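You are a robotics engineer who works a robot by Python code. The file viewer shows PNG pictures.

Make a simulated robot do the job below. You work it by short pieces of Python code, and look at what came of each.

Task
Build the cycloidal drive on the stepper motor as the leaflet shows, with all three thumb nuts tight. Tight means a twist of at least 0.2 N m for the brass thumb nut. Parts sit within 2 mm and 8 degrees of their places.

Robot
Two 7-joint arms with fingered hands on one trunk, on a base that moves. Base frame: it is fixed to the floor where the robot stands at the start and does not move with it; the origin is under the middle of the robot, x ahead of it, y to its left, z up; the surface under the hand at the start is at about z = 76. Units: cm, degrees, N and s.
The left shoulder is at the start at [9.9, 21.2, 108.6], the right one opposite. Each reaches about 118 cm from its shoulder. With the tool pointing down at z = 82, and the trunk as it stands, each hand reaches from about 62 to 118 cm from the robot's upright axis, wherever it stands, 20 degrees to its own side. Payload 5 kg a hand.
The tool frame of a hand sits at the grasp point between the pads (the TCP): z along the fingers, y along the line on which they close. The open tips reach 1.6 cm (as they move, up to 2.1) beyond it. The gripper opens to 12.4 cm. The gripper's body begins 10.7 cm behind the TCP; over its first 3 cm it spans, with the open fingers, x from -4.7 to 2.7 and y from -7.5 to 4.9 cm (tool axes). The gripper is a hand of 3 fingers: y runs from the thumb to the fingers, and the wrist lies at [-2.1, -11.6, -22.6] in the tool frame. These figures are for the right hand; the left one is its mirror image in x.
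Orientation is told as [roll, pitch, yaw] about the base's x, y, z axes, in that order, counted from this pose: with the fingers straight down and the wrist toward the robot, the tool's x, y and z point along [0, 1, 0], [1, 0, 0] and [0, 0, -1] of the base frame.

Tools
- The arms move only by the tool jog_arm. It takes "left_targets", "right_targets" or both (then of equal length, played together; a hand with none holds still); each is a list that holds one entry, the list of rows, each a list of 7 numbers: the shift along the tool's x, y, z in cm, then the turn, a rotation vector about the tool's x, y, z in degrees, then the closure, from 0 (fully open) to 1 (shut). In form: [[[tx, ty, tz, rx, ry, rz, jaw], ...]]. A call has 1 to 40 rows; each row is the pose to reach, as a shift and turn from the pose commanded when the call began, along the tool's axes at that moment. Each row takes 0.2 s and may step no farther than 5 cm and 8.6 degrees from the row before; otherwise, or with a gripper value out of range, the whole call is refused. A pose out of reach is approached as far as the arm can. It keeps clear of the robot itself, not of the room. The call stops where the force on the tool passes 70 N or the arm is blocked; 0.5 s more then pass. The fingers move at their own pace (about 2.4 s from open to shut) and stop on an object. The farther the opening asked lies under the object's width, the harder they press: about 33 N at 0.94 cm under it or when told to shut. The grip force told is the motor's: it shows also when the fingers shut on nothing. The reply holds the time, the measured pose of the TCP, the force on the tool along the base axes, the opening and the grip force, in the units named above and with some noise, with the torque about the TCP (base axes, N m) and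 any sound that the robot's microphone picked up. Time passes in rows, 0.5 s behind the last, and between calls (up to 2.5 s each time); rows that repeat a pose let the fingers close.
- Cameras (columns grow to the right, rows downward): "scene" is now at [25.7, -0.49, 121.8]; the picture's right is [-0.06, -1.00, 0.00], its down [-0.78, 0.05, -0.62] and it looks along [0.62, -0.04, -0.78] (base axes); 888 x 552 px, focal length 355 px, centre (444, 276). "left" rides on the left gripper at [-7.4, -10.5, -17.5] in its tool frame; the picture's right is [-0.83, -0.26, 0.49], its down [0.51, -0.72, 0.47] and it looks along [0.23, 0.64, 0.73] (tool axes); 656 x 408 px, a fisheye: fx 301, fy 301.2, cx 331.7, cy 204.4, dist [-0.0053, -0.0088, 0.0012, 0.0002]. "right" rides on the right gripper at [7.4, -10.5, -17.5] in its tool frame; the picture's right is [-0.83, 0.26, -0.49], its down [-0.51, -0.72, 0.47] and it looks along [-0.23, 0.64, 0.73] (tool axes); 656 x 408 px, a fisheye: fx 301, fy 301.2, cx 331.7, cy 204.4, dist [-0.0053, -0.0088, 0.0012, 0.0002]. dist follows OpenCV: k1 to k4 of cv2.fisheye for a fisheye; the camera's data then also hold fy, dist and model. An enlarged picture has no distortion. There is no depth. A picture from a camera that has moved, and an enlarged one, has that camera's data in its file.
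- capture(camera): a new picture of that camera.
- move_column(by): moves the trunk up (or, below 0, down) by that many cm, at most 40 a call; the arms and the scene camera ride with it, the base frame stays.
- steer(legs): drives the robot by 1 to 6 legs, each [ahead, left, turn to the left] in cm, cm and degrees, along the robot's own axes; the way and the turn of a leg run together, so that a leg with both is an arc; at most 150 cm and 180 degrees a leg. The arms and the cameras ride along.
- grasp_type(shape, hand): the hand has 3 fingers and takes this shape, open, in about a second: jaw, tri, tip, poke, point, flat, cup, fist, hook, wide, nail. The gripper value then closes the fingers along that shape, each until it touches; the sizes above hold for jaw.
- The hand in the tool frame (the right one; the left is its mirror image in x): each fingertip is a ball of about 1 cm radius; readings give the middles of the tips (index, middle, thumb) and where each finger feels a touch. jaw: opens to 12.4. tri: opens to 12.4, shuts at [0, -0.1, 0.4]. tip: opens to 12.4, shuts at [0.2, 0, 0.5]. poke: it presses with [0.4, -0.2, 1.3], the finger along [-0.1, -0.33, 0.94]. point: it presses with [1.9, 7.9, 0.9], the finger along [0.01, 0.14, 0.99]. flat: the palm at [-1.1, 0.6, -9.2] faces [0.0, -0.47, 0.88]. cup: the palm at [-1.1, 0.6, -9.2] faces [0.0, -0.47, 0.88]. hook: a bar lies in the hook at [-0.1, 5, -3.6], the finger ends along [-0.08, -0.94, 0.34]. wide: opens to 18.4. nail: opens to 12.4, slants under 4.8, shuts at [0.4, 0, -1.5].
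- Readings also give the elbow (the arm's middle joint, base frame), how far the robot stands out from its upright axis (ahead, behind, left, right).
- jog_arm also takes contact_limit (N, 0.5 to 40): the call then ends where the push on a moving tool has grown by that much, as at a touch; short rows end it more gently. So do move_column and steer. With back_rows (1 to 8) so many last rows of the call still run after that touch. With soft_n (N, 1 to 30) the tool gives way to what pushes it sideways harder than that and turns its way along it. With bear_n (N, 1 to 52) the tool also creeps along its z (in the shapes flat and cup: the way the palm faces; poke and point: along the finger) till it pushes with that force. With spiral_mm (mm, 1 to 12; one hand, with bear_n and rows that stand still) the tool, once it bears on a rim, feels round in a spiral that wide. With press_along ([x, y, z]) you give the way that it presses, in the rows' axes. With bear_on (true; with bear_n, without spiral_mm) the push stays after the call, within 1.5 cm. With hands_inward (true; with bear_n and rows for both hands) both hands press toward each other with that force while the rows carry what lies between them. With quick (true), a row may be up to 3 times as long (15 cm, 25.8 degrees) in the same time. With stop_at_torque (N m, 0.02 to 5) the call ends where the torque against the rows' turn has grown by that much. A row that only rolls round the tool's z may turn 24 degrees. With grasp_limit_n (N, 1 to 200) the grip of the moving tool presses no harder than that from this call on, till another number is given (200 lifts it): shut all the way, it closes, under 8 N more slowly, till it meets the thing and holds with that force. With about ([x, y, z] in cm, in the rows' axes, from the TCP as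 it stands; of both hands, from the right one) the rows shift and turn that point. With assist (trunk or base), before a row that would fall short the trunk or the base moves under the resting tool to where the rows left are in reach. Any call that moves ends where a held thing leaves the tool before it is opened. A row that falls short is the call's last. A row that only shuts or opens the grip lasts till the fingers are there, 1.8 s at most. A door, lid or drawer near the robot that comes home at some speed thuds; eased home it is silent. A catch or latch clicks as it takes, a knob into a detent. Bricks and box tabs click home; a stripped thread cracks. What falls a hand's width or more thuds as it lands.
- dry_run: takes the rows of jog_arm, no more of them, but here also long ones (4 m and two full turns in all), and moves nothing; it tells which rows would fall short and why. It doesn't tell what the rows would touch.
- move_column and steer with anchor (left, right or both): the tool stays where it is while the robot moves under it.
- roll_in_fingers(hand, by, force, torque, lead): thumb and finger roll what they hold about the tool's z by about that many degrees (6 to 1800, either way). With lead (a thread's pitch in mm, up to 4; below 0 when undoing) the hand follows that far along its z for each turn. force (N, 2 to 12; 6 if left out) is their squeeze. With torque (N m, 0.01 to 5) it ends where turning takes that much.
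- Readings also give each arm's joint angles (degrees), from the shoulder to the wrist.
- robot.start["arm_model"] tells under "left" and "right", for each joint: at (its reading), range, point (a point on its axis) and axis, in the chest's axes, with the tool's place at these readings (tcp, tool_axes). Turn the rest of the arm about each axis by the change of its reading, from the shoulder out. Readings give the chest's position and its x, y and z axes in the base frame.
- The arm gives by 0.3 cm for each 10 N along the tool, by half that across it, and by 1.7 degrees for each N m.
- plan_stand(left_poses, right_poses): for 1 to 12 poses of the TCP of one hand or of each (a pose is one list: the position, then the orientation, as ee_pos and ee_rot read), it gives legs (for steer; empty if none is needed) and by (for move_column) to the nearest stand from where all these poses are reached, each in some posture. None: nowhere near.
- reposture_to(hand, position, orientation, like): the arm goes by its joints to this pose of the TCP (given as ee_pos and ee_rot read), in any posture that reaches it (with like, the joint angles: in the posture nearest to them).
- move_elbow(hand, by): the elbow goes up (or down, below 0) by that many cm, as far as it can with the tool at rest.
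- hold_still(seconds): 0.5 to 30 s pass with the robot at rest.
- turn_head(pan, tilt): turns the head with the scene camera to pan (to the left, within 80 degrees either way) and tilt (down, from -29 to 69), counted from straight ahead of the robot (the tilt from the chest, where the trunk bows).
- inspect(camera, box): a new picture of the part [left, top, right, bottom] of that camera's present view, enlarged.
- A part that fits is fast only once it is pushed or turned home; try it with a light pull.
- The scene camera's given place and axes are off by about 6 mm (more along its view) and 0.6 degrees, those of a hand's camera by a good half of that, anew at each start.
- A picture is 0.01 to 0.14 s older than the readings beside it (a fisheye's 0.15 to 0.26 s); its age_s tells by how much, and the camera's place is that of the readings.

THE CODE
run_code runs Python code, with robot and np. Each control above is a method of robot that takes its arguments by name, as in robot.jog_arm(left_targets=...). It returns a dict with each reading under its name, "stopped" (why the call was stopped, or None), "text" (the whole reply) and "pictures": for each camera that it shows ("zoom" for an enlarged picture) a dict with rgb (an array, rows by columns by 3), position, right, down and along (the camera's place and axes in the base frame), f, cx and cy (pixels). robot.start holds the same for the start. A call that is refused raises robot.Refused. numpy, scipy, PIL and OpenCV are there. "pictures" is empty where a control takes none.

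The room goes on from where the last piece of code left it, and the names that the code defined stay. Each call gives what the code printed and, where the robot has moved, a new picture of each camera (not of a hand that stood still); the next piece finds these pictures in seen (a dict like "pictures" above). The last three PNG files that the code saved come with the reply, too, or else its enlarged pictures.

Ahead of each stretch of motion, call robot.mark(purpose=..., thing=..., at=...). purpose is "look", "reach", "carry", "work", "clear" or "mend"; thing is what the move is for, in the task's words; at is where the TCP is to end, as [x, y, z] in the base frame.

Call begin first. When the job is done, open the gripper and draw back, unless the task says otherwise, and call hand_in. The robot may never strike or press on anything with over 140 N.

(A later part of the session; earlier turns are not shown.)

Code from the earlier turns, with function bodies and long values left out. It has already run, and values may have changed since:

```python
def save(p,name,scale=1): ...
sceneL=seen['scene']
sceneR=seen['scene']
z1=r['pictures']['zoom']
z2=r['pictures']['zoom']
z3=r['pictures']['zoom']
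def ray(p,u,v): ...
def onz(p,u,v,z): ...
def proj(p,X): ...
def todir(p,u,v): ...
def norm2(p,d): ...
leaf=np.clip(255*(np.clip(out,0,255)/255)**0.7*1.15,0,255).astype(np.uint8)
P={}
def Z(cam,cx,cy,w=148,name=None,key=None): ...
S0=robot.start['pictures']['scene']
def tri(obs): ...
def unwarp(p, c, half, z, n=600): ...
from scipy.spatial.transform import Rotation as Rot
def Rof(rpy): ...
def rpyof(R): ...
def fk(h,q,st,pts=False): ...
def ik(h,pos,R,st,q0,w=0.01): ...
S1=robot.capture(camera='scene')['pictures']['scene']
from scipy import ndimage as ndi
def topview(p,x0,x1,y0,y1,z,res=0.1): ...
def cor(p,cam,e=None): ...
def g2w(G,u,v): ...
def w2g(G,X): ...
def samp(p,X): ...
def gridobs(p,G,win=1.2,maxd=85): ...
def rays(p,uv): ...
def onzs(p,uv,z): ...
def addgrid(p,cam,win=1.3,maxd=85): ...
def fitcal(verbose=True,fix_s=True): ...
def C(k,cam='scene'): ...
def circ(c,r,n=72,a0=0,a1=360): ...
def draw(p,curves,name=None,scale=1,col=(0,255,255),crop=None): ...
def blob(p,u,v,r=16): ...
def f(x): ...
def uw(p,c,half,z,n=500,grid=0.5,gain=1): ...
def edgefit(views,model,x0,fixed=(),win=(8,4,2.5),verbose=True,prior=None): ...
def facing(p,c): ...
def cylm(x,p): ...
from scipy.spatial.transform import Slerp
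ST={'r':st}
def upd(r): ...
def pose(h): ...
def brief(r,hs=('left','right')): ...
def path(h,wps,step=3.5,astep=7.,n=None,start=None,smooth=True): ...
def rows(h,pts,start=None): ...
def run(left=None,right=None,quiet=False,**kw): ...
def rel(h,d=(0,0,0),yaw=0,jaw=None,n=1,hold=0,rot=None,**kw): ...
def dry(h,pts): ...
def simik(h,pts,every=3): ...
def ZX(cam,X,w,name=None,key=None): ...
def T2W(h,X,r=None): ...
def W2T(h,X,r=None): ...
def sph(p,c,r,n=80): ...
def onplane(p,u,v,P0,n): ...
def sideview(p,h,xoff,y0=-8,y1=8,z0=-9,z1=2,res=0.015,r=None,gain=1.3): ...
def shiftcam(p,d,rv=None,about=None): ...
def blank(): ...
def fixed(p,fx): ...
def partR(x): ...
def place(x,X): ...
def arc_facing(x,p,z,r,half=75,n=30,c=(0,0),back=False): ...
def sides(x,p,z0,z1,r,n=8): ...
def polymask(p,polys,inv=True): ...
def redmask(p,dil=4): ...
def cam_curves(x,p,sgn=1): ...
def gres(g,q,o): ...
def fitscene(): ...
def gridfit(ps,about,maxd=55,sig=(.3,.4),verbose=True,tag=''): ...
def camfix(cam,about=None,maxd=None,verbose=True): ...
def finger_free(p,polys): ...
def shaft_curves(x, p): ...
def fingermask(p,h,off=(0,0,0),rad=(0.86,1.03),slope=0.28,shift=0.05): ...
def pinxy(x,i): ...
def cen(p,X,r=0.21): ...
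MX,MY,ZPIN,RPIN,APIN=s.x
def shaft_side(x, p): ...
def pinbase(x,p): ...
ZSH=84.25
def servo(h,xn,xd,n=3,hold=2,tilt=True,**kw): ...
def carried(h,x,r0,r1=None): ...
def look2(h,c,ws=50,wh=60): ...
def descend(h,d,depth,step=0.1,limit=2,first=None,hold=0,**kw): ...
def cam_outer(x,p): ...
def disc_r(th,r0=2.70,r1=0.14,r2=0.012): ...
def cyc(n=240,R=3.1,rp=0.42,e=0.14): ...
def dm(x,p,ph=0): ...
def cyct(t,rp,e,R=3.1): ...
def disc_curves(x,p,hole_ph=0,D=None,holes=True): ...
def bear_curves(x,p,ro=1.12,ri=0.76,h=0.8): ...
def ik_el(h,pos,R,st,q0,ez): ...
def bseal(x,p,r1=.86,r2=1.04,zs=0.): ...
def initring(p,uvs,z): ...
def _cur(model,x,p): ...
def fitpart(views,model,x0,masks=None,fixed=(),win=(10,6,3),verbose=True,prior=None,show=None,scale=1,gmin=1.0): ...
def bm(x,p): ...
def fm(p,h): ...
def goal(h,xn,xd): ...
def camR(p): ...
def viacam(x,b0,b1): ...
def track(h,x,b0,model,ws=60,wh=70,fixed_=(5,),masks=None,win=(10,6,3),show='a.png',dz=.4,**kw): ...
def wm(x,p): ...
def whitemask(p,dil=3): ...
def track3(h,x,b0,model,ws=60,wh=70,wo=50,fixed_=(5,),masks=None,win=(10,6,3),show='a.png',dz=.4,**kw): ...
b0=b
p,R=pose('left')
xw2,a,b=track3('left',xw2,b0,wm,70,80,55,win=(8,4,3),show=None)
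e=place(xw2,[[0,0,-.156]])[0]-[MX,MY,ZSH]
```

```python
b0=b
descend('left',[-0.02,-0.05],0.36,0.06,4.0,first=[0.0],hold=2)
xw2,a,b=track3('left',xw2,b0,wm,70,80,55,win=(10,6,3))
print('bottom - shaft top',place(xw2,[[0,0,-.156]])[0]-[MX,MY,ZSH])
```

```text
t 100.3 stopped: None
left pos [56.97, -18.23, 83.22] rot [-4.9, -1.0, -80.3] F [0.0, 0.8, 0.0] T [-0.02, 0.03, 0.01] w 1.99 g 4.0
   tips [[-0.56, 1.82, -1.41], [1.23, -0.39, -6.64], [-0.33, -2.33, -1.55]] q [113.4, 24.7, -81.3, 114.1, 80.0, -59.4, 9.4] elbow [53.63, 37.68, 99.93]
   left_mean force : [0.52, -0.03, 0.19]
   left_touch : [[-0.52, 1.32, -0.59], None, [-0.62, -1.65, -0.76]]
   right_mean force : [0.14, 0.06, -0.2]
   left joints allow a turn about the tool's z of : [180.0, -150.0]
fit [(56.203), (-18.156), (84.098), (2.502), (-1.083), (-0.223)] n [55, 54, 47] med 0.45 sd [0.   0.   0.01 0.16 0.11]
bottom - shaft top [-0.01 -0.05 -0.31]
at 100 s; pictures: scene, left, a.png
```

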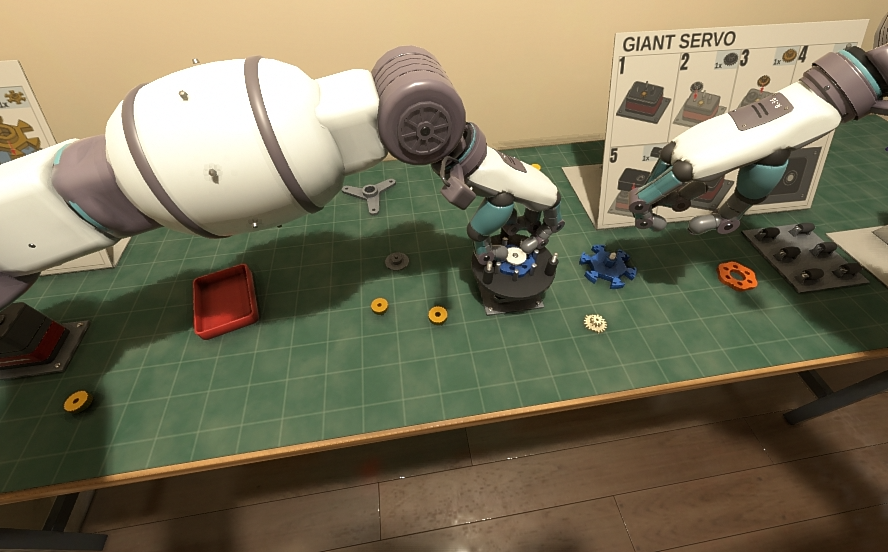

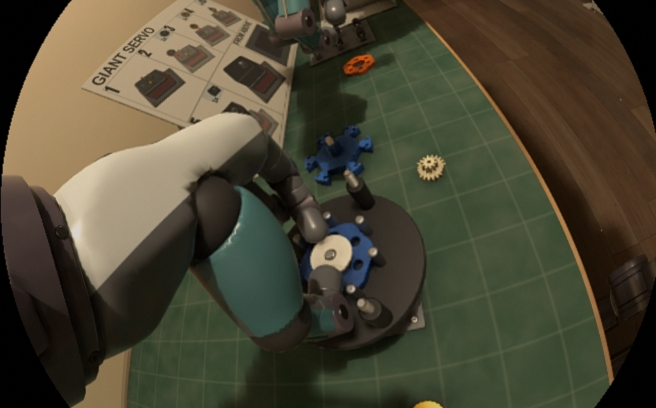

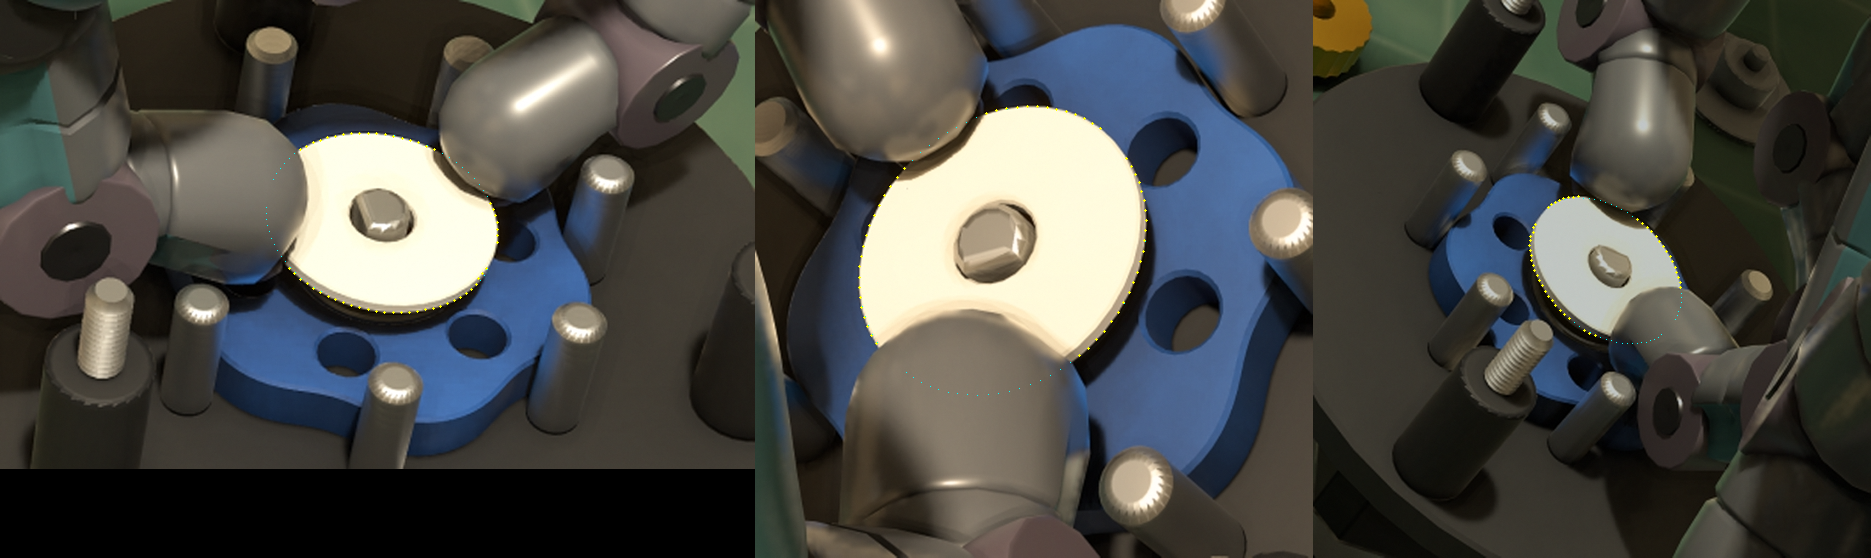

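```python
robot.mark(purpose='clear',thing='washer',at=[57,-18.2,88])
r=rel('left',(0,0,0.0),jaw=0.77,n=1,hold=2)
a,b=look2('left',np.array([MX,MY,83.45]),70,80); fr_=camfix('right',verbose=False); c3=fixed(ZX('right',[MX,MY,83.45],55),fr_)
xw3=fitpart([a,b,c3],wm,[MX,MY,83.45,0,0,0],[fm(p,'left') for p in (a,b,c3)],fixed=(5,),win=(14,6,3),show='a.png',scale=0.85)
```

```text
t 102.1 stopped: None
left pos [56.97, -18.22, 83.27] rot [-4.9, -1.1, -80.3] F [0.3, 0.5, 1.2] T [-0.08, 0.02, 0.03] w 2.87 g 0.0
   tips [[-0.48, 2.51, -1.44], [1.23, -0.39, -6.64], [-0.31, -2.56, -1.62]] q [113.4, 24.7, -81.2, 114.1, 80.0, -59.4, 9.4] elbow [53.63, 37.68, 99.93]
   left_mean force : [0.52, 0.5, 0.7]
   left_touch : [[-1.23, 2.79, -0.94], None, None]
   right_mean force : [-0.05, 0.07, 0.06]
   left joints allow a turn about the tool's z of : [180.0, -150.0]
fit [(56.246), (-18.125), (83.511), (0.799), (1.814), (0.0)] n [66, 62, 51] med 0.47 sd [0.   0.   0.01 0.15 0.12]
at 102 s; pictures: scene, left, a.png
```

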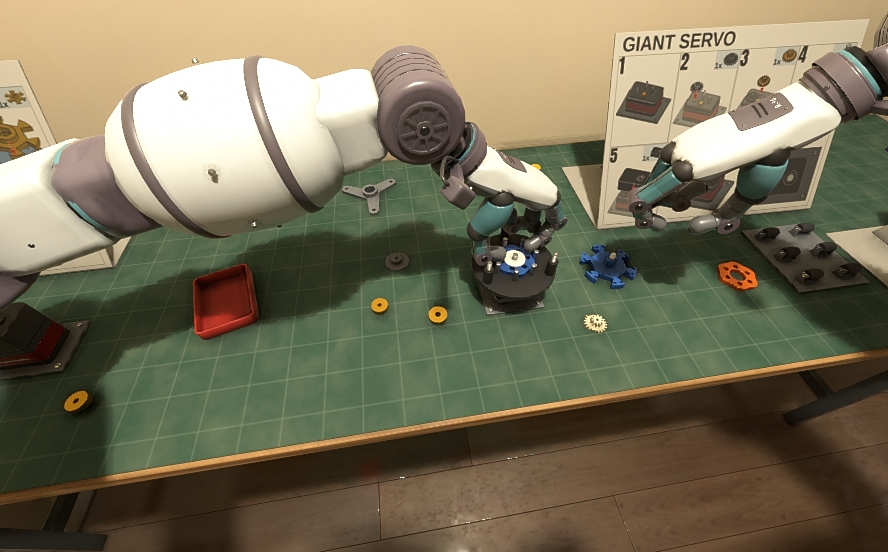

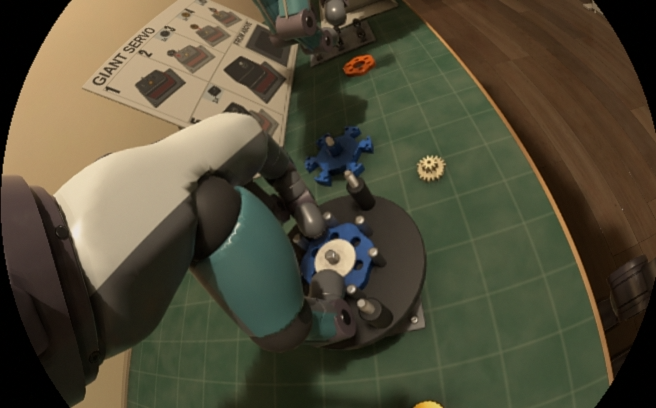

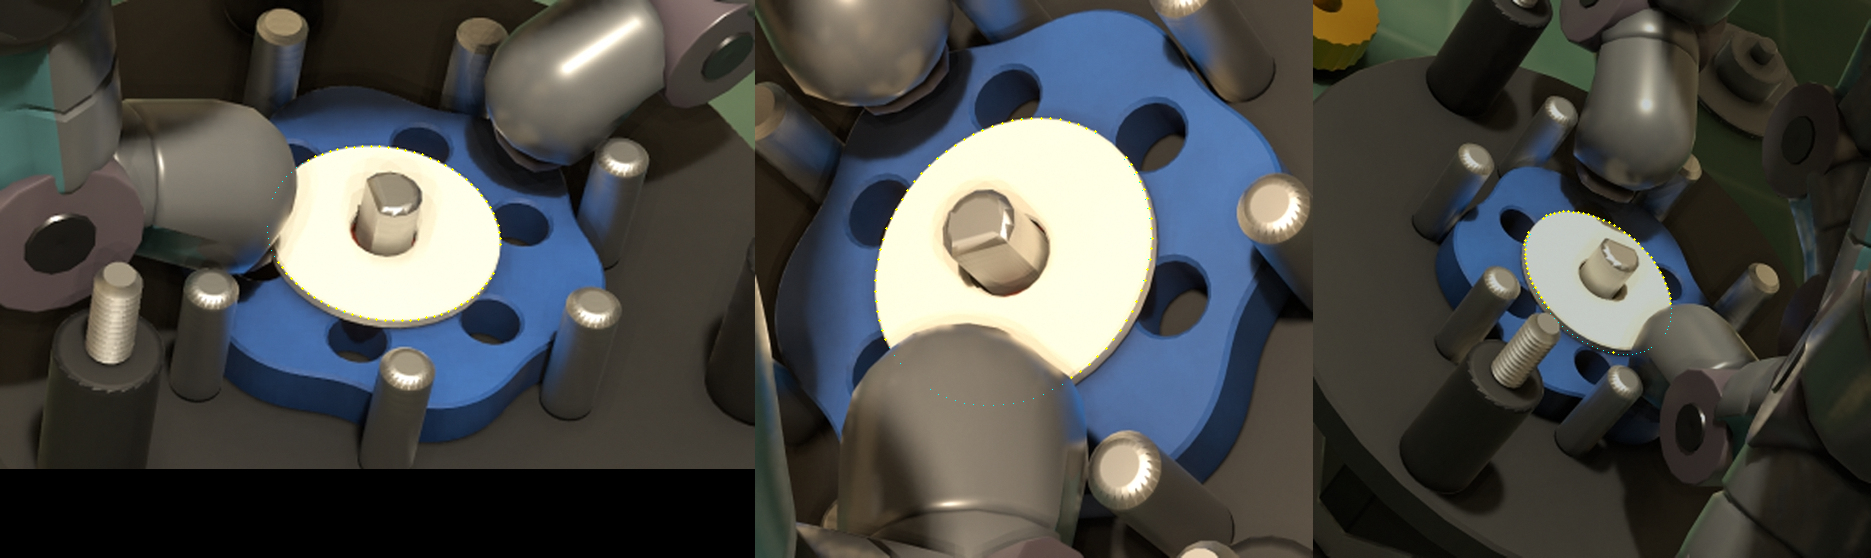

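```python
Z1,Z2,Z3=cor(z1,'scene'),cor(z2,'scene'),cor(z3,'scene')
BLo=onz(Z2,372,520,76.4); BRo=onz(Z2,711,156,76.4); print('bottom corners',BLo,BRo,np.linalg.norm(BLo-BRo))
ex=(BRo-BLo)/np.linalg.norm(BRo-BLo)
TLo=onplane(Z1,160,202,BLo,ex); print('top left',TLo,np.linalg.norm(TLo-BLo))
print('base back',onz(Z2,0,330,76.3),onz(Z2,62,283,76.3))
s1=cor(S1,'scene'); sR=cor(sceneR,'scene')
SBL=onz(s1,602,226,76.4); SBR=onz(s1,818,206,76.4); ex2=(SBR-SBL)/np.linalg.norm(SBR-SBL); STL=onplane(s1,616,28,SBL,ex2); print('servo',SBL,SBR,STL,STL+SBR-SBL)
sL=cor(sceneL,'scene'); OBL=onz(sL,409,205,76.4); OBR=onz(sL,510,269,76.4); ex3=(OBR-OBL)/np.linalg.norm(OBR-OBL); OTR=onplane(sL,583,137,OBR,ex3); print('omni',OBL,OBR,OTR)
print('purple',onz(Z3,354,205,76.89),'nutC',onz(cor(P['r_far'],'right'),214,187,77.4))
print('table right end',onz(Z3,258,111,76.09),onz(Z2,788,147,76.09),'wall',onz(s1,444,154,76.09),onz(s1,200,175,76.09))
print('bearing2',onz(cor(S0,'scene'),40,258,76.89),onz(sL,436.5,240,76.89))
print('servo box',[onz(sL,u_,v_,84.5) for u_,v_ in ((424,254),(443,246),(467,265),(447,275))])
print(ST['r']['stands out'])
save(unwarp(Z3,onz(Z3,354,205,76.89),1.5,76.89,400),'a.png')
save(sceneR['rgb'][60:420,480:888],'b.png',3)
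```

```text
bottom corners [ 36.25 -76.59  76.4 ] [  33.85 -118.61   76.4 ] 42.09158435039888
top left [ 51.14 -77.44 102.52] 30.07983189665161
base back [ 54.35 -80.31  76.3 ] [ 54.07 -85.9   76.3 ]
servo [ 65.51 -39.    76.4 ] [ 61.55 -81.36  76.4 ] [ 82.25 -40.56 102.04] [ 78.29 -82.92 102.04]
omni [77.1  86.82 76.4 ] [75.52 46.44 76.4 ] [ 92.88  45.76 101.63]
purple [  74.25 -113.93   76.89] nutC [ 80.86 -98.11  77.4 ]
table right end [  88.18 -126.42   76.09] [  31.06 -122.97   76.09] wall [ 94.6  -16.11  76.09] [98.46 35.73 76.09]
bearing2 [70.58 65.72 76.89] [70.41 65.93 76.89]
servo box [array([57.63, 53.98, 84.5 ]), array([62.29, 53.74, 84.5 ]), array([61.46, 45.81, 84.5 ]), array([56.63, 45.92, 84.5 ])]
[66.0, 29.7, 45.5, 77.3]
at 102 s; pictures: a.png, b.png
```

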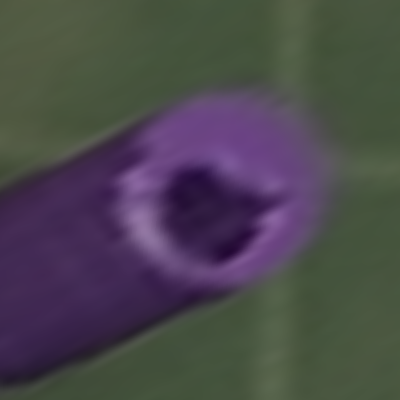

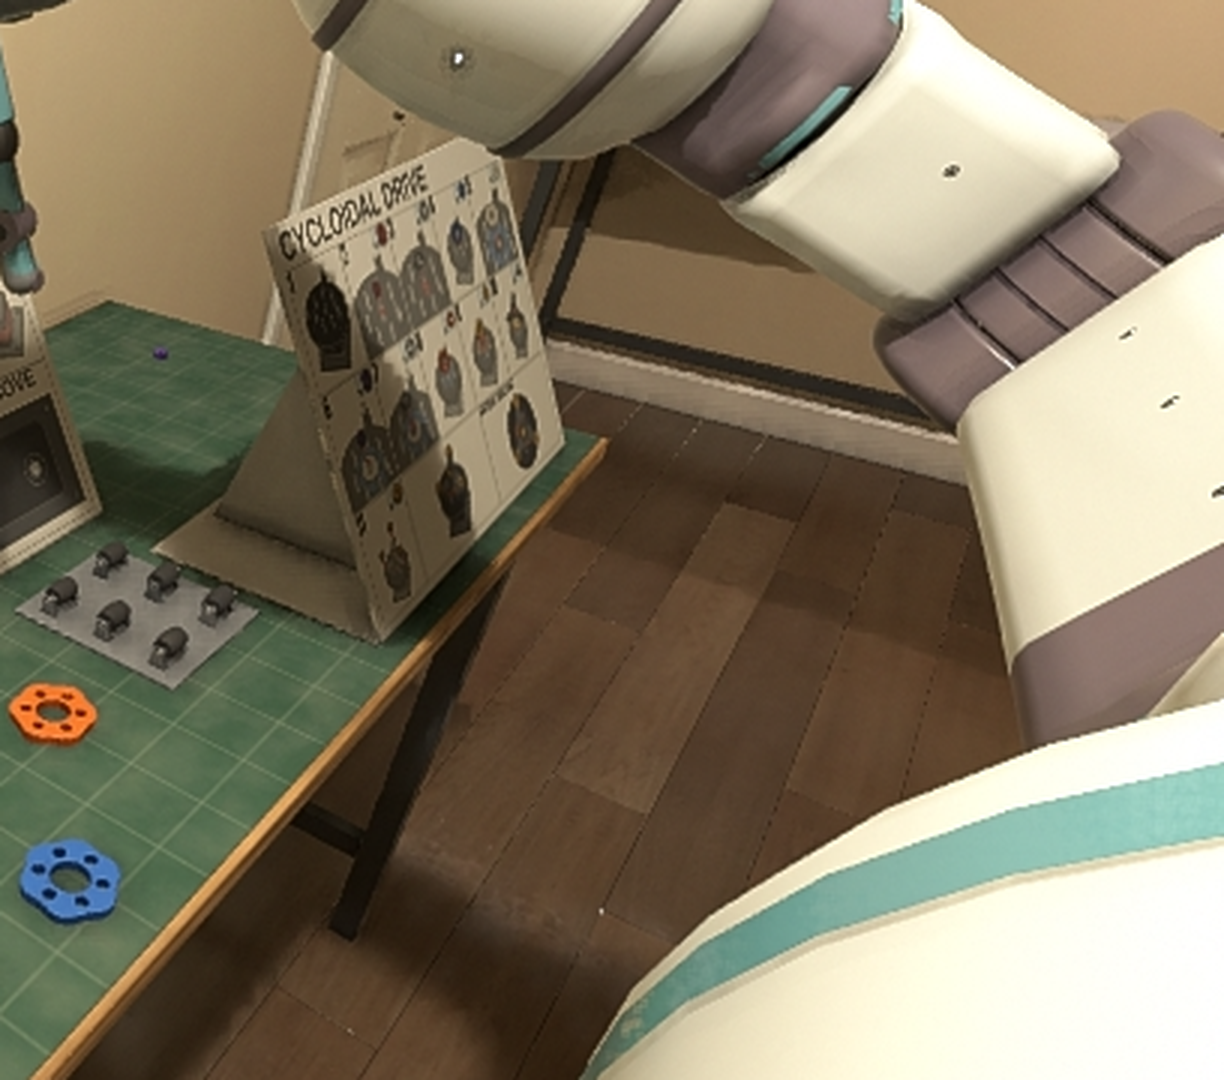

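```python
pf=cor(P['r_far'],'right'); c=onz(pf,415,421,76.89); print(c)
save(np.hstack([uw(pf,c,1.2,76.89,500,gain=1.8),uw(Z3,onz(Z3,354,205,76.89),1.2,76.89,500,gain=1.5)]),'a.png')
print([onz(sR,480+u_/3,60+v_/3,0) for u_,v_ in ((570,390),(950,482),(345,940))])
save(np.hstack([leaf[20:110,640:740],leaf[435:525,280:380]]),'b.png',5)
```

```text
[  74.27 -113.8    76.89]
[array([  57.  , -336.03,    0.  ]), array([ -24.63, -335.49,    0.  ]), array([  35.4 , -118.22,    0.  ])]
at 102 s; pictures: a.png, b.png
```

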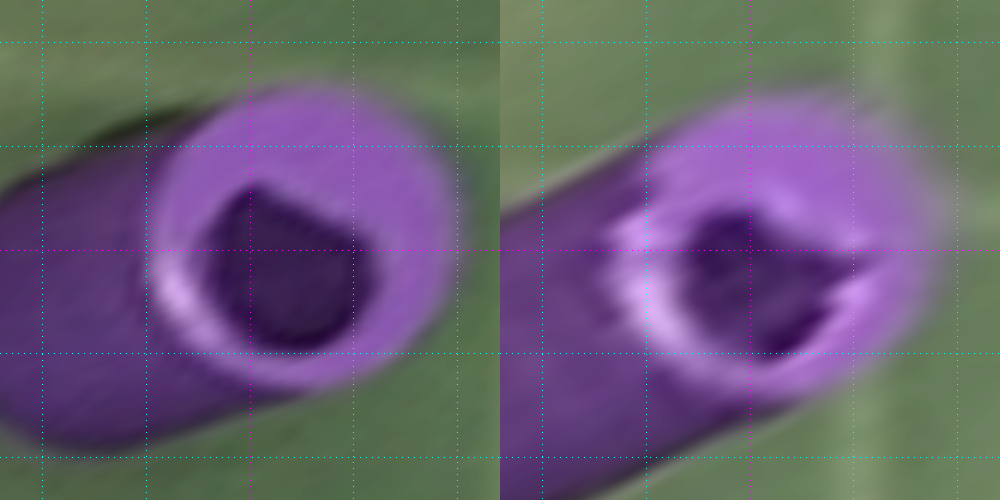

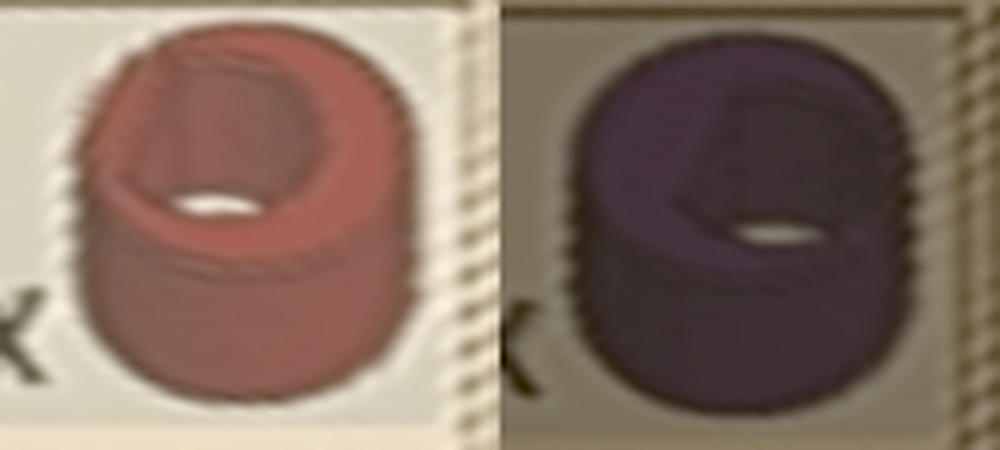

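```python
p,R=pose('left')
Lp=path('left',[(p+[0.03,0,1.5],None),(p+[0.3,0.5,5],None),([64,2,92],[0,0,-35],0.7)],step=3.5)
Rp=path('right',[([60,-30,92],[0,0,35],0.79)],n=len(Lp))
q=simik('left',Lp,5); q=simik('right',Rp,5)
r=run(left=Lp,right=Rp)
robot.mark(purpose='reach',thing='purple cam and far thumb nut',at=[60,-30,112])
r=upd(robot.move_column(by=20)); brief(r)
print(r['chest position'],r['chest axes'],r['stands out'],r['trunk travel left (down, up)'],r['head pan, tilt'])
```

```text
0 [ 57.01 -18.2   84.89] [115.  25. -80. 114.  81. -60.  10.] 0.0 elbow [ 54.    37.92 100.8 ]
5 [61.04 -6.68 90.36] [119.  38. -77. 123.  73. -67.  33.] 0.0 elbow [ 49.67  47.58 105.11]
9 [64.  2. 92.] [121.  46. -77. 127.  66. -74.  48.] 0.0 elbow [ 45.76  52.85 106.75]
0 [ 51.47 -35.65  90.14] [-10.  86.  52. 127. 113. -66. -37.] 0.0 elbow [ 11.07 -69.11 107.26]
5 [ 56.73 -32.16  91.29] [-10.  93.  52. 129. 100. -56.  -7.] 0.0 elbow [ 15.24 -68.81 111.22]
9 [ 60. -30.  92.] [-11.  99.  52. 130.  89. -53.  14.] 0.0 elbow [ 18.79 -68.01 114.48]
t 104.6 stopped: None
left pos [64.13, 2.2, 91.77] rot [0.1, -0.1, -35.1] F [0.9, 0.4, 1.0] T [0.0, 0.01, 0.03] w 3.62 g 0.0
   tips [[-0.4, 2.74, -1.41], [1.3, -0.44, -5.67], [-0.24, -2.85, -1.52]] q [121.3, 45.8, -77.4, 127.1, 66.1, -73.6, 47.6] elbow [45.67, 52.95, 106.87]
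right pos [60.06, -30.0, 92.11] rot [0.0, 0.0, 34.9] F [-1.4, 0.0, -0.8] T [0.0, -0.02, -0.01] w 2.72 g 0.1
   tips [[0.55, 2.27, -1.54], [-1.28, -0.47, -5.68], [0.23, -2.46, -1.73]] q [-9.7, 99.3, 50.2, 129.7, 88.9, -53.1, 14.7] elbow [18.82, -67.84, 114.78]
   left joints allow a turn about the tool's z of : [210.0, -140.0]
   right joints allow a turn about the tool's z of : [140.0, -190.0]
t 107.7 stopped: None
left pos [64.22, 2.01, 111.76] rot [0.0, 0.0, -35.3] F [0.9, -0.7, -0.1] T [0.0, 0.03, -0.01] w 3.62 g 0.1
   tips [[-0.4, 2.74, -1.41], [1.3, -0.44, -5.67], [-0.24, -2.85, -1.52]] q [89.5, 38.3, -56.0, 121.3, 60.6, -86.0, 36.4] elbow [42.79, 48.31, 115.71]
right pos [60.11, -30.09, 111.78] rot [0.2, 0.1, 35.0] F [0.2, -1.1, 0.5] T [-0.01, 0.02, 0.02] w 2.72 g 0.1
   tips [[0.55, 2.27, -1.54], [-1.28, -0.47, -5.68], [0.23, -2.46, -1.73]] q [-5.8, 112.4, 25.0, 124.3, 96.7, -38.7, 11.8] elbow [17.76, -64.91, 144.93]
[4.2, -0.07, 129.85] [[0.9252, 0.0001, -0.3795], [0.0, 1.0, 0.0001], [0.3795, -0.0001, 0.9252]] [70.9, 26.0, 57.6, 74.3] [-48.0, 8.4] [-12.0, 52.0]
at 108 s; pictures: scene, right, left
```

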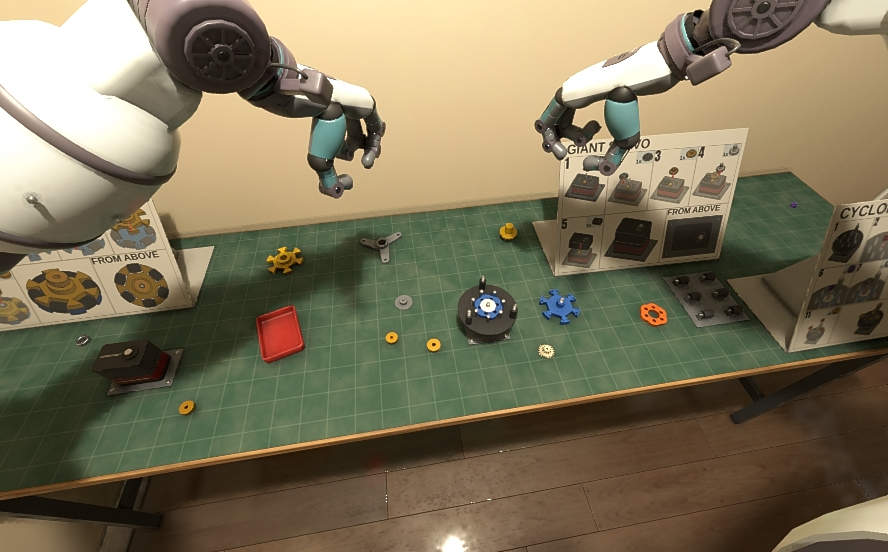

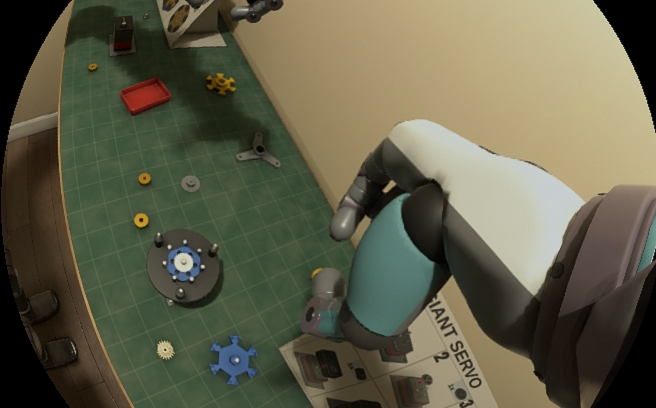

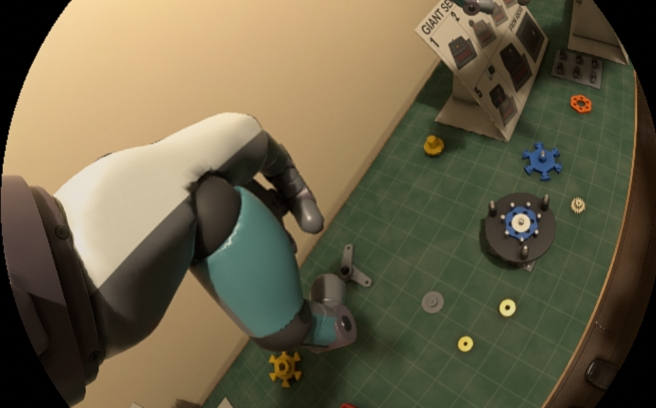

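```python
def rectpts(a,b,c,n=22,m=16): 
    return np.array([a+(b-a)*i+(c-a)*j for i in np.linspace(0,1,n) for j in np.linspace(0,1,m)])
OBS={'cyc':rectpts(BLo,BRo,TLo),'servo':rectpts(SBL,SBR,STL),'omni':rectpts(OBR,OBL,OTR),
     'box':np.array([[x_,y_,z_] for x_ in np.linspace(56,63,4) for y_ in np.linspace(45,55,5) for z_ in (80,86)]),
     'motor':np.concatenate([circ([MX,MY,86.4],5.3,20),circ([MX,MY,82.5],6.2,20)])}
def spheres(h,q,s):
    p,R,js=fk(h,q,s,True); sh,el,wr=js[1],js[3],js[5]; sx=1 if h=='right' else -1
    S=[(sh+(el-sh)*t,7,'upper') for t in (.2,.4,.6,.8,1)]
    S+=[(el+(wr-el)*t,r_,'fore') for t,r_ in ((.15,6),(.3,6),(.45,7.5),(.57,8),(.7,7.5),(.85,5.5),(1,6))]
    for t,r_ in (([-2.1,-7.5,-17],4.5),([-1,-3,-12],4.5),([-1,2,-9],3.5),([7.4,-10.5,-17.5],3)):
        S.append((p+R@(np.array(t)*[sx,1,1]),r_,'hand'))
    return S
def clear(h,q,s,skip=()):
    best=(99,'')
    for c,r_,n in spheres(h,q,s):
        for k,X in OBS.items():
            if k in skip: continue
            d=np.linalg.norm(X-c,axis=1).min()-r_
            if d<best[0]: best=(round(float(d),1),n+'-'+k)
        d=95.5+0.059*c[1]-c[0]-r_
        if d<best[0]: best=(round(float(d),1),n+'-wall')
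        d=np.hypot(max(c[2]-76.1,0),max(38.3+0.059*c[1]-c[0],0))-r_
        if d<best[0]: best=(round(float(d),1),n+'-table')
    return best
def atbase(s,dx,dy,dth=0):
    bx,by,bh=s['robot x, y, heading']; Rz=Rot.from_euler('z',dth,degrees=True).as_matrix(); o=np.array([bx,by,0])
    return {'chest position':o+[dx,dy,0]+Rz@(np.array(s['chest position'])-o),'chest axes':(Rz@np.array(s['chest axes']).T).T}
s_=ST['r']
for dx,dy in ((-3,-80),(-3,-90),(-3,-100),(2,-90)):
    s=atbase(s_,dx,dy); print('base',dx,dy)
    for h,pos,yaw in (('right',[74.3,-114,75.7],-20),('left',[80.9,-98.1,76],0),('left',[80.9,-98.1,76],-20)):
        q=np.array(s_[h+'_joint angles']); out=[]
        for z in (112,100,88): q,e=ik_el(h,np.array([pos[0],pos[1],z]),Rof([0,0,yaw]),s,q,140)
        for ez in (138,132,125):
            q,e=ik_el(h,np.array(pos),Rof([0,0,yaw]),s,q,ez); print('  ',h,yaw,q.round(0),round(e,1),fk(h,q,s,True)[2][3].round(0),clear(h,q,s))
```

```text
base -3 -80
   right -20 [-54. 147.  23.  94.  35. -35. 126.] 0.0 [  44. -126.  136.] (3.1, 'fore-cyc')
   right -20 [-59. 140.  34.  94.  37. -40. 114.] 0.0 [  41. -131.  132.] (1.8, 'fore-cyc')
   right -20 [-66. 134.  47.  94.  37. -46. 104.] 0.0 [  38. -134.  128.] (0.5, 'fore-cyc')
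   left 0 [ 116.  -12. -147.   64.   70.  -36.  104.] 0.1 [ 50. -71. 129.] (3.4, 'hand-wall')
   left 0 [ 116.  -12. -147.   64.   70.  -36.  104.] 0.0 [ 49. -71. 129.] (3.4, 'hand-wall')
   left 0 [ 110.   -5. -133.   64.   60.  -45.   97.] 0.0 [ 50. -66. 125.] (3.4, 'hand-wall')
   left -20 [ 117.   -9. -147.   66.   65.  -23.   90.] 0.1 [ 50. -68. 130.] (3.2, 'hand-wall')
   left -20 [ 117.   -9. -147.   65.   65.  -23.   90.] 0.0 [ 50. -68. 130.] (3.1, 'hand-wall')
   left -20 [ 110.   -1. -132.   65.   59.  -32.   79.] 0.0 [ 51. -63. 125.] (3.1, 'hand-wall')
base -3 -90
   right -20 [-61. 147.  38.  96.  39. -48. 118.] 0.1 [  44. -135.  131.] (2.7, 'fore-cyc')
   right -20 [-61. 147.  38.  96.  39. -48. 118.] 0.0 [  44. -135.  131.] (2.7, 'fore-cyc')
   right -20 [-66. 143.  47.  96.  38. -52. 111.] 0.0 [  43. -138.  128.] (1.7, 'fore-cyc')
   left 0 [ 119.   -2. -147.   74.   59.  -35.  110.] 0.1 [ 51. -73. 132.] (3.4, 'hand-wall')
   left 0 [ 119.   -2. -147.   74.   59.  -35.  110.] 0.0 [ 51. -73. 131.] (3.4, 'hand-wall')
   left 0 [ 110.    7. -128.   74.   51.  -46.   97.] 0.0 [ 51. -66. 125.] (3.4, 'hand-wall')
   left -20 [ 119.    1. -147.   74.   52.  -21.   97.] 0.1 [ 51. -70. 131.] (3.1, 'hand-wall')
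   left -20 [ 119.    1. -147.   74.   52.  -21.   97.] 0.0 [ 51. -70. 131.] (3.1, 'hand-wall')
   left -20 [ 110.   11. -128.   74.   52.  -32.   78.] 0.0 [ 50. -63. 125.] (3.1, 'hand-wall')
base -3 -100
   right -20 [-66. 147.  50.  98.  39. -55. 115.] 3.1 [  45. -145.  128.] (3.3, 'fore-cyc')
   right -20 [-66. 147.  50.  98.  39. -55. 115.] 3.1 [  45. -145.  128.] (3.3, 'fore-cyc')
   right -20 [-66. 147.  50.  98.  39. -55. 115.] 3.1 [  45. -145.  128.] (3.3, 'fore-cyc')
   left 0 [ 120.    8. -147.   81.   50.  -33.  111.] 0.1 [ 51. -74. 132.] (3.4, 'hand-wall')
   left 0 [ 119.    9. -146.   80.   50.  -34.  110.] 0.0 [ 51. -74. 132.] (3.4, 'hand-wall')
   left 0 [ 110.   18. -127.   80.   46.  -45.   95.] 0.0 [ 49. -67. 125.] (3.4, 'hand-wall')
   left -20 [ 120.   11. -147.   79.   43.  -19.   98.] 0.1 [ 50. -72. 132.] (3.1, 'hand-wall')
   left -20 [ 119.   11. -147.   79.   43.  -19.   98.] 0.0 [ 50. -71. 132.] (3.1, 'hand-wall')
   left -20 [ 110.   21. -127.   79.   49.  -30.   74.] 0.0 [ 49. -64. 125.] (3.1, 'hand-wall')
base 2 -90
   right -20 [-58. 147.  33. 103.  35. -50. 127.] 0.1 [  49. -136.  133.] (4.2, 'fore-cyc')
   right -20 [-59. 145.  36. 103.  34. -51. 124.] 0.0 [  48. -137.  132.] (3.8, 'fore-cyc')
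   right -20 [-66. 139.  47. 103.  33. -56. 115.] 0.0 [  46. -141.  128.] (2.6, 'fore-cyc')
   left 0 [ 121.   -1. -147.   83.   52.  -38.  119.] 0.0 [ 56. -72. 133.] (3.4, 'hand-wall')
   left 0 [ 119.    1. -143.   83.   51.  -41.  116.] 0.0 [ 56. -70. 132.] (3.4, 'hand-wall')
   left 0 [ 110.   10. -127.   83.   45.  -52.  103.] 0.0 [ 56. -63. 125.] (3.4, 'hand-wall')
   left -20 [ 121.    2. -147.   83.   41.  -26.  109.] 0.0 [ 56. -69. 133.] (3.1, 'hand-wall')
   left -20 [ 119.    5. -144.   83.   42.  -28.  104.] 0.0 [ 56. -67. 132.] (3.1, 'hand-wall')
   left -20 [ 110.   14. -126.   83.   43.  -38.   85.] 0.0 [ 55. -60. 125.] (3.1, 'hand-wall')
at 108 s; pictures: none, as the robot has not moved
```

```python
def follow(h,q,s,wps,n=5):
    out=[]; p0,R0_=fk(h,q,s)
    for pos,yaw in wps:
        pos=np.array(pos,float); R1=Rof([0,0,yaw]) if np.ndim(yaw)==0 else Rof(yaw); sl=Slerp([0,1],Rot.from_matrix(np.array([R0_,R1])))
        for t in np.linspace(0,1,n+1)[1:]:
            q,e=ik(h,p0+(pos-p0)*t,sl(t).as_matrix(),s,q); out.append((clear(h,q,s),e))
        p0,R0_=pos,R1
    return q,min(o[0] for o in out),round(max(o[1] for o in out),1)
for dx,dy in ((2,-70),(2,-80),(5,-70),(5,-80)):
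    s=atbase(s_,dx,dy); print('base',dx,dy)
    for h,pos,yaw in (('right',[74.3,-114,75.7],-16),('left',[80.9,-98.1,76],0),('left',[80.9,-98.1,76],25)):
        q,c,e=follow(h,np.array(s_[h+'_joint angles']),s,[([pos[0],pos[1],108],yaw),(pos,yaw)]); print('  ',h,yaw,q.round(0),e,fk(h,q,s,True)[2][3].round(0),c)
        q,e=ik_el(h,np.array(pos),Rof([0,0,yaw]),s,q,136); print('      high',q.round(0),round(e,1),fk(h,q,s,True)[2][3].round(0),clear(h,q,s))
```

```text
base 2 -70
   right -16 [-59. 125.  36.  97.  30. -35. 104.] 0.0 [  37. -129.  131.] (0.7, 'fore-cyc')
      high [-51. 135.  18.  97.  23. -30. 124.] 0.0 [  42. -124.  136.] (2.8, 'fore-cyc')
   left 0 [ 81.  -6. -81.  61.  21. -71.  73.] 0.0 [ 49. -57. 105.] (-0.2, 'fore-cyc')
      high [ 116.  -21. -147.   61.   75.  -40.  106.] 0.1 [ 52. -68. 129.] (3.4, 'hand-wall')
   left 25 [ 81. -13. -81.  51.  19. -84.  93.] 0.0 [ 48. -63. 106.] (-1.7, 'fore-cyc')
      high [ 110.  -23. -140.   52.   79.  -60.  115.] 0.2 [ 51. -70. 124.] (4.1, 'hand-wall')
base 2 -80
   right -16 [-60. 133.  37. 102.  30. -43. 112.] 0.0 [  42. -135.  131.] (2.1, 'fore-cyc')
      high [-53. 142.  22. 102.  26. -38. 128.] 0.0 [  46. -129.  136.] (3.8, 'fore-cyc')
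   left 0 [ 78.   6. -79.  74.  21. -73.  72.] 0.0 [ 48. -57. 103.] (-0.2, 'fore-cyc')
      high [ 119.  -12. -147.   74.   63.  -39.  115.] 0.0 [ 54. -71. 132.] (3.4, 'hand-wall')
   left 25 [ 79.   0. -79.  67.  19. -87.  93.] 0.0 [ 49. -62. 104.] (-0.9, 'fore-cyc')
      high [ 118.  -17. -147.   68.   79.  -53.  124.] 0.1 [ 53. -75. 130.] (4.1, 'hand-wall')
base 5 -70
   right -16 [-58. 122.  35. 102.  27. -37. 106.] 0.0 [  38. -131.  131.] (1.0, 'fore-cyc')
      high [-50. 132.  18. 102.  20. -33. 125.] 0.0 [  43. -126.  136.] (3.1, 'fore-cyc')
   left 0 [ 80.  -4. -82.  67.  20. -74.  76.] 0.0 [ 51. -56. 104.] (1.5, 'fore-cyc')
      high [ 118.  -22. -147.   67.   72.  -41.  112.] 0.1 [ 55. -68. 130.] (3.4, 'hand-wall')
   left 25 [ 80. -11. -82.  58.  19. -87.  96.] 0.0 [ 50. -62. 105.] (0.5, 'fore-cyc')
      high [ 112.  -23. -140.   58.   79.  -60.  120.] 0.2 [ 54. -70. 126.] (4.1, 'hand-wall')
base 5 -80
   right -16 [-59. 131.  36. 106.  27. -46. 114.] 0.0 [  44. -136.  131.] (2.5, 'fore-cyc')
      high [-52. 140.  22. 106.  24. -41. 129.] 0.0 [  48. -131.  136.] (4.3, 'fore-cyc')
   left 0 [ 78.   8. -80.  79.  20. -76.  74.] 0.0 [ 51. -56. 102.] (1.4, 'fore-cyc')
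      high [ 121.  -12. -147.   79.   60.  -41.  120.] 0.0 [ 57. -71. 133.] (3.4, 'hand-wall')
   left 25 [ 78.   2. -80.  73.  18. -90.  95.] 0.0 [ 51. -61. 103.] (1.0, 'fore-cyc')
      high [ 120.  -17. -147.   73.   77.  -53.  129.] 0.1 [ 56. -75. 132.] (4.0, 'hand-wall')
at 108 s; pictures: none, as the robot has not moved
```

```python
fs=camfix('scene'); p=fixed(ZX('scene',[70.5,65.8,76.5],50,None,'bear2_hi'),fs); P['bear2_hi']=p
r=upd(robot.steer(legs=[[3,-82,0]])); brief(r); print(r['robot x, y, heading'],r['chest position'])
fs=camfix('scene',about=np.array([75,-105,76.]),maxd=110)
a=fixed(ZX('scene',[74.3,-114,76.6],40,'a.png'),fs); a2=fixed(ZX('scene',[80.9,-98.1,76.8],110,'b.png'),fs)
```

```text
scene fix [-0.03  0.03  0.04 -0.01 -0.02  0.  ] n 124 med 0.07 sd [0.01 0.01 0.01 0.04 0.05 0.02]
t 115.5 stopped: None
left pos [67.06, -81.57, 111.95] rot [0.0, -0.2, -35.4] F [0.1, -0.3, 0.2] T [-0.01, -0.01, -0.01] w 3.62 g 0.0
   tips [[-0.4, 2.74, -1.41], [1.3, -0.44, -5.67], [-0.24, -2.85, -1.52]] q [89.6, 38.3, -56.0, 121.4, 60.6, -86.1, 36.4] elbow [45.82, -35.2, 115.78]
right pos [63.06, -113.6, 111.89] rot [0.1, 0.0, 35.0] F [0.6, 0.0, 0.6] T [-0.03, 0.02, 0.02] w 2.72 g 0.2
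   tips [[0.55, 2.27, -1.54], [-1.28, -0.47, -5.68], [0.23, -2.46, -1.73]] q [-5.6, 112.3, 25.0, 124.4, 96.6, -38.8, 11.8] elbow [20.69, -148.19, 145.05]
[2.78, -83.36, -0.1] [7.1, -83.49, 129.87]
scene fix [-0.08 -0.02  0.01  0.01 -0.    0.  ] n 141 med 0.07 sd [0.01 0.01 0.01 0.02 0.04 0.02]
at 115 s; pictures: scene, right, left, a.png, b.png
```

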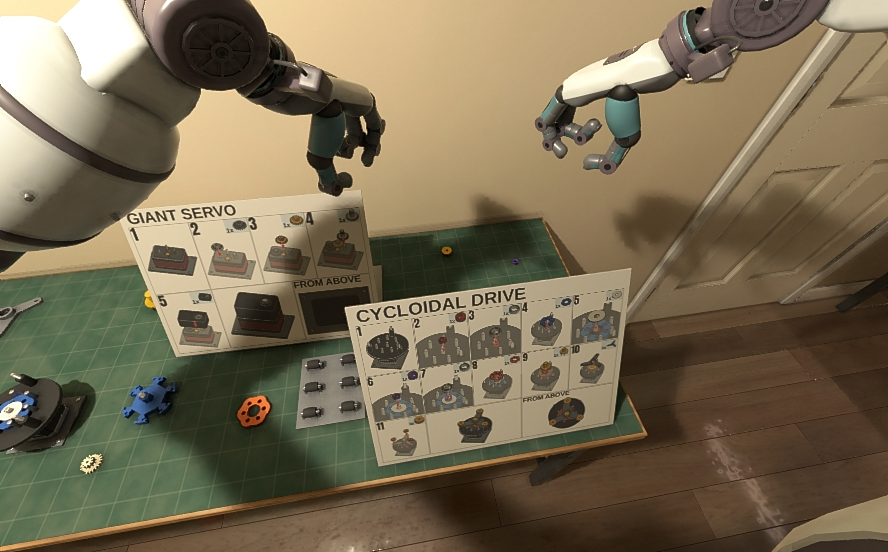

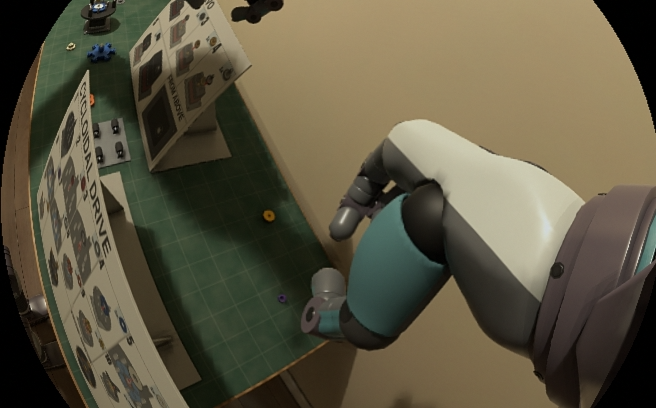

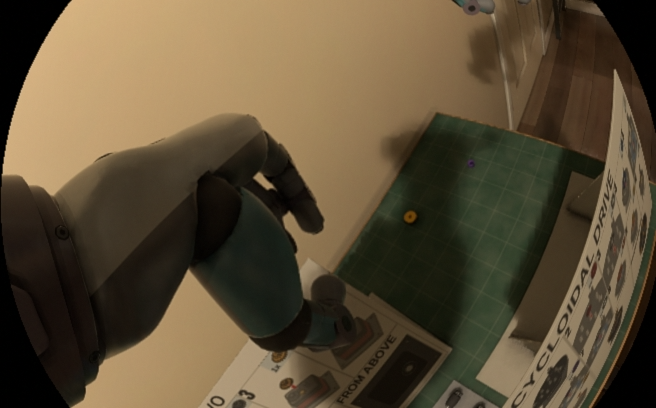

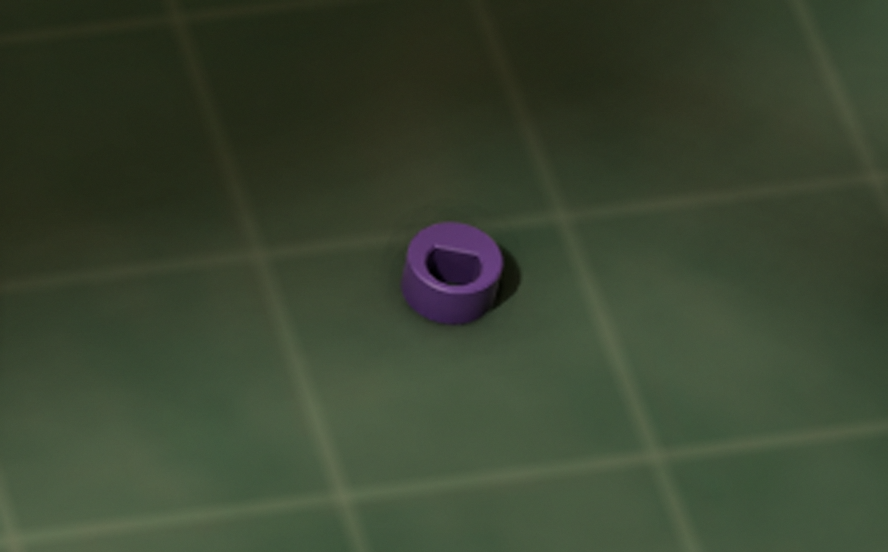

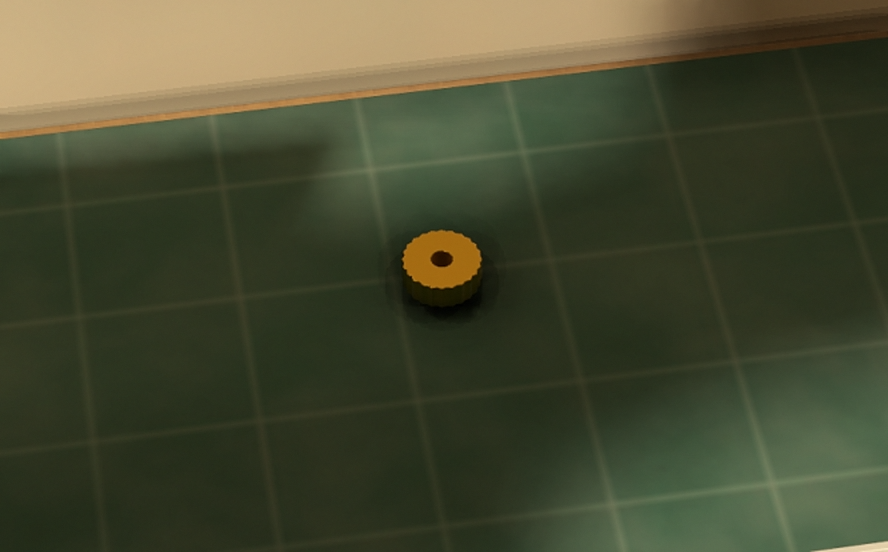

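```python
fr_=camfix('right',about=np.array([75,-105,76.])); fl=camfix('left',about=np.array([75,-105,76.]))
b=fixed(ZX('right',[74.3,-114,76.6],35),fr_); b2=fixed(ZX('left',[74.3,-114,76.6],35),fl)
def pm(x,p): return cam_curves(x,p,-1)
c=onz(a,455,258,76.89)
xp=fitpart([a,b,b2],pm,[*c,0,0,-28],fixed=(3,4),win=(12,6,3))
def nutm(x,p): return [place(x,c) for c in [circ([0,0,0],x[6],60),circ([0,0,-.02],x[7],30),arc_facing(x,p,-x[8],x[6],60,24)]]
n2=fixed(ZX('right',[80.9,-98.1,77],40),fr_); n3=fixed(ZX('left',[80.9,-98.1,77],40),fl); n1=fixed(ZX('scene',[80.9,-98.1,77],40),fs)
def cen_nut(p):
    im=p['rgb'].astype(float); m=(im[...,0]>1.25*im[...,1])&(im[...,1]>2*im[...,2])&(im[...,0]>70)
    lab,n=ndi.label(ndi.binary_fill_holes(ndi.binary_opening(m,iterations=2))); k=1+np.argmax(np.bincount(lab.ravel())[1:]); yy,xx=np.nonzero(lab==k); return xx.mean()+.5,yy.mean()+.5
X,e=tri([(p,*cen_nut(p)) for p in (n1,n2,n3)]); print(X,e)
xn=fitpart([n1,n2,n3],nutm,[*X,0,0,0,1.2,.33,1.0],fixed=(3,4,5),win=(8,5,3),show='c.png',scale=.7)
print('table back edge',onz(a2,100,127,76.09),onz(a2,800,47,76.09))
l1=Z('scene',490,350,290); l2=Z('scene',490,420,260); save(l1,'a.png',1.8); save(l2,'b.png',1.8)
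```

```text
right fix [-0.25  0.04 -0.1  -0.02  0.07 -0.13] n 72 med 0.14 sd [0.01 0.01 0.03 0.12 0.12 0.03]
left fix [-0.41  0.06  0.04  0.03  0.15 -0.  ] n 81 med 0.19 sd [0.01 0.01 0.02 0.1  0.1  0.03]
fit [(74.333), (-114.1), (76.902), (0.0), (0.0), (-28.079)] n [142, 143, 143] med 0.37 sd [0.   0.   0.01 1.22]
[ 81.01 -98.15  77.37] [0.005953239253471781, 0.0031861520281866807, 0.0047881070684781864]
fit [(81.022), (-98.145), (77.39), (0.0), (0.0), (0.0), (1.221), (0.345), (0.882)] n [114, 114, 114] med 0.47 sd [0.01 0.   0.01 0.   0.   0.01]
table back edge [ 90.49 -88.58  76.09] [  89.04 -112.48   76.09]
at 115 s; pictures: c.png, a.png, b.png
```

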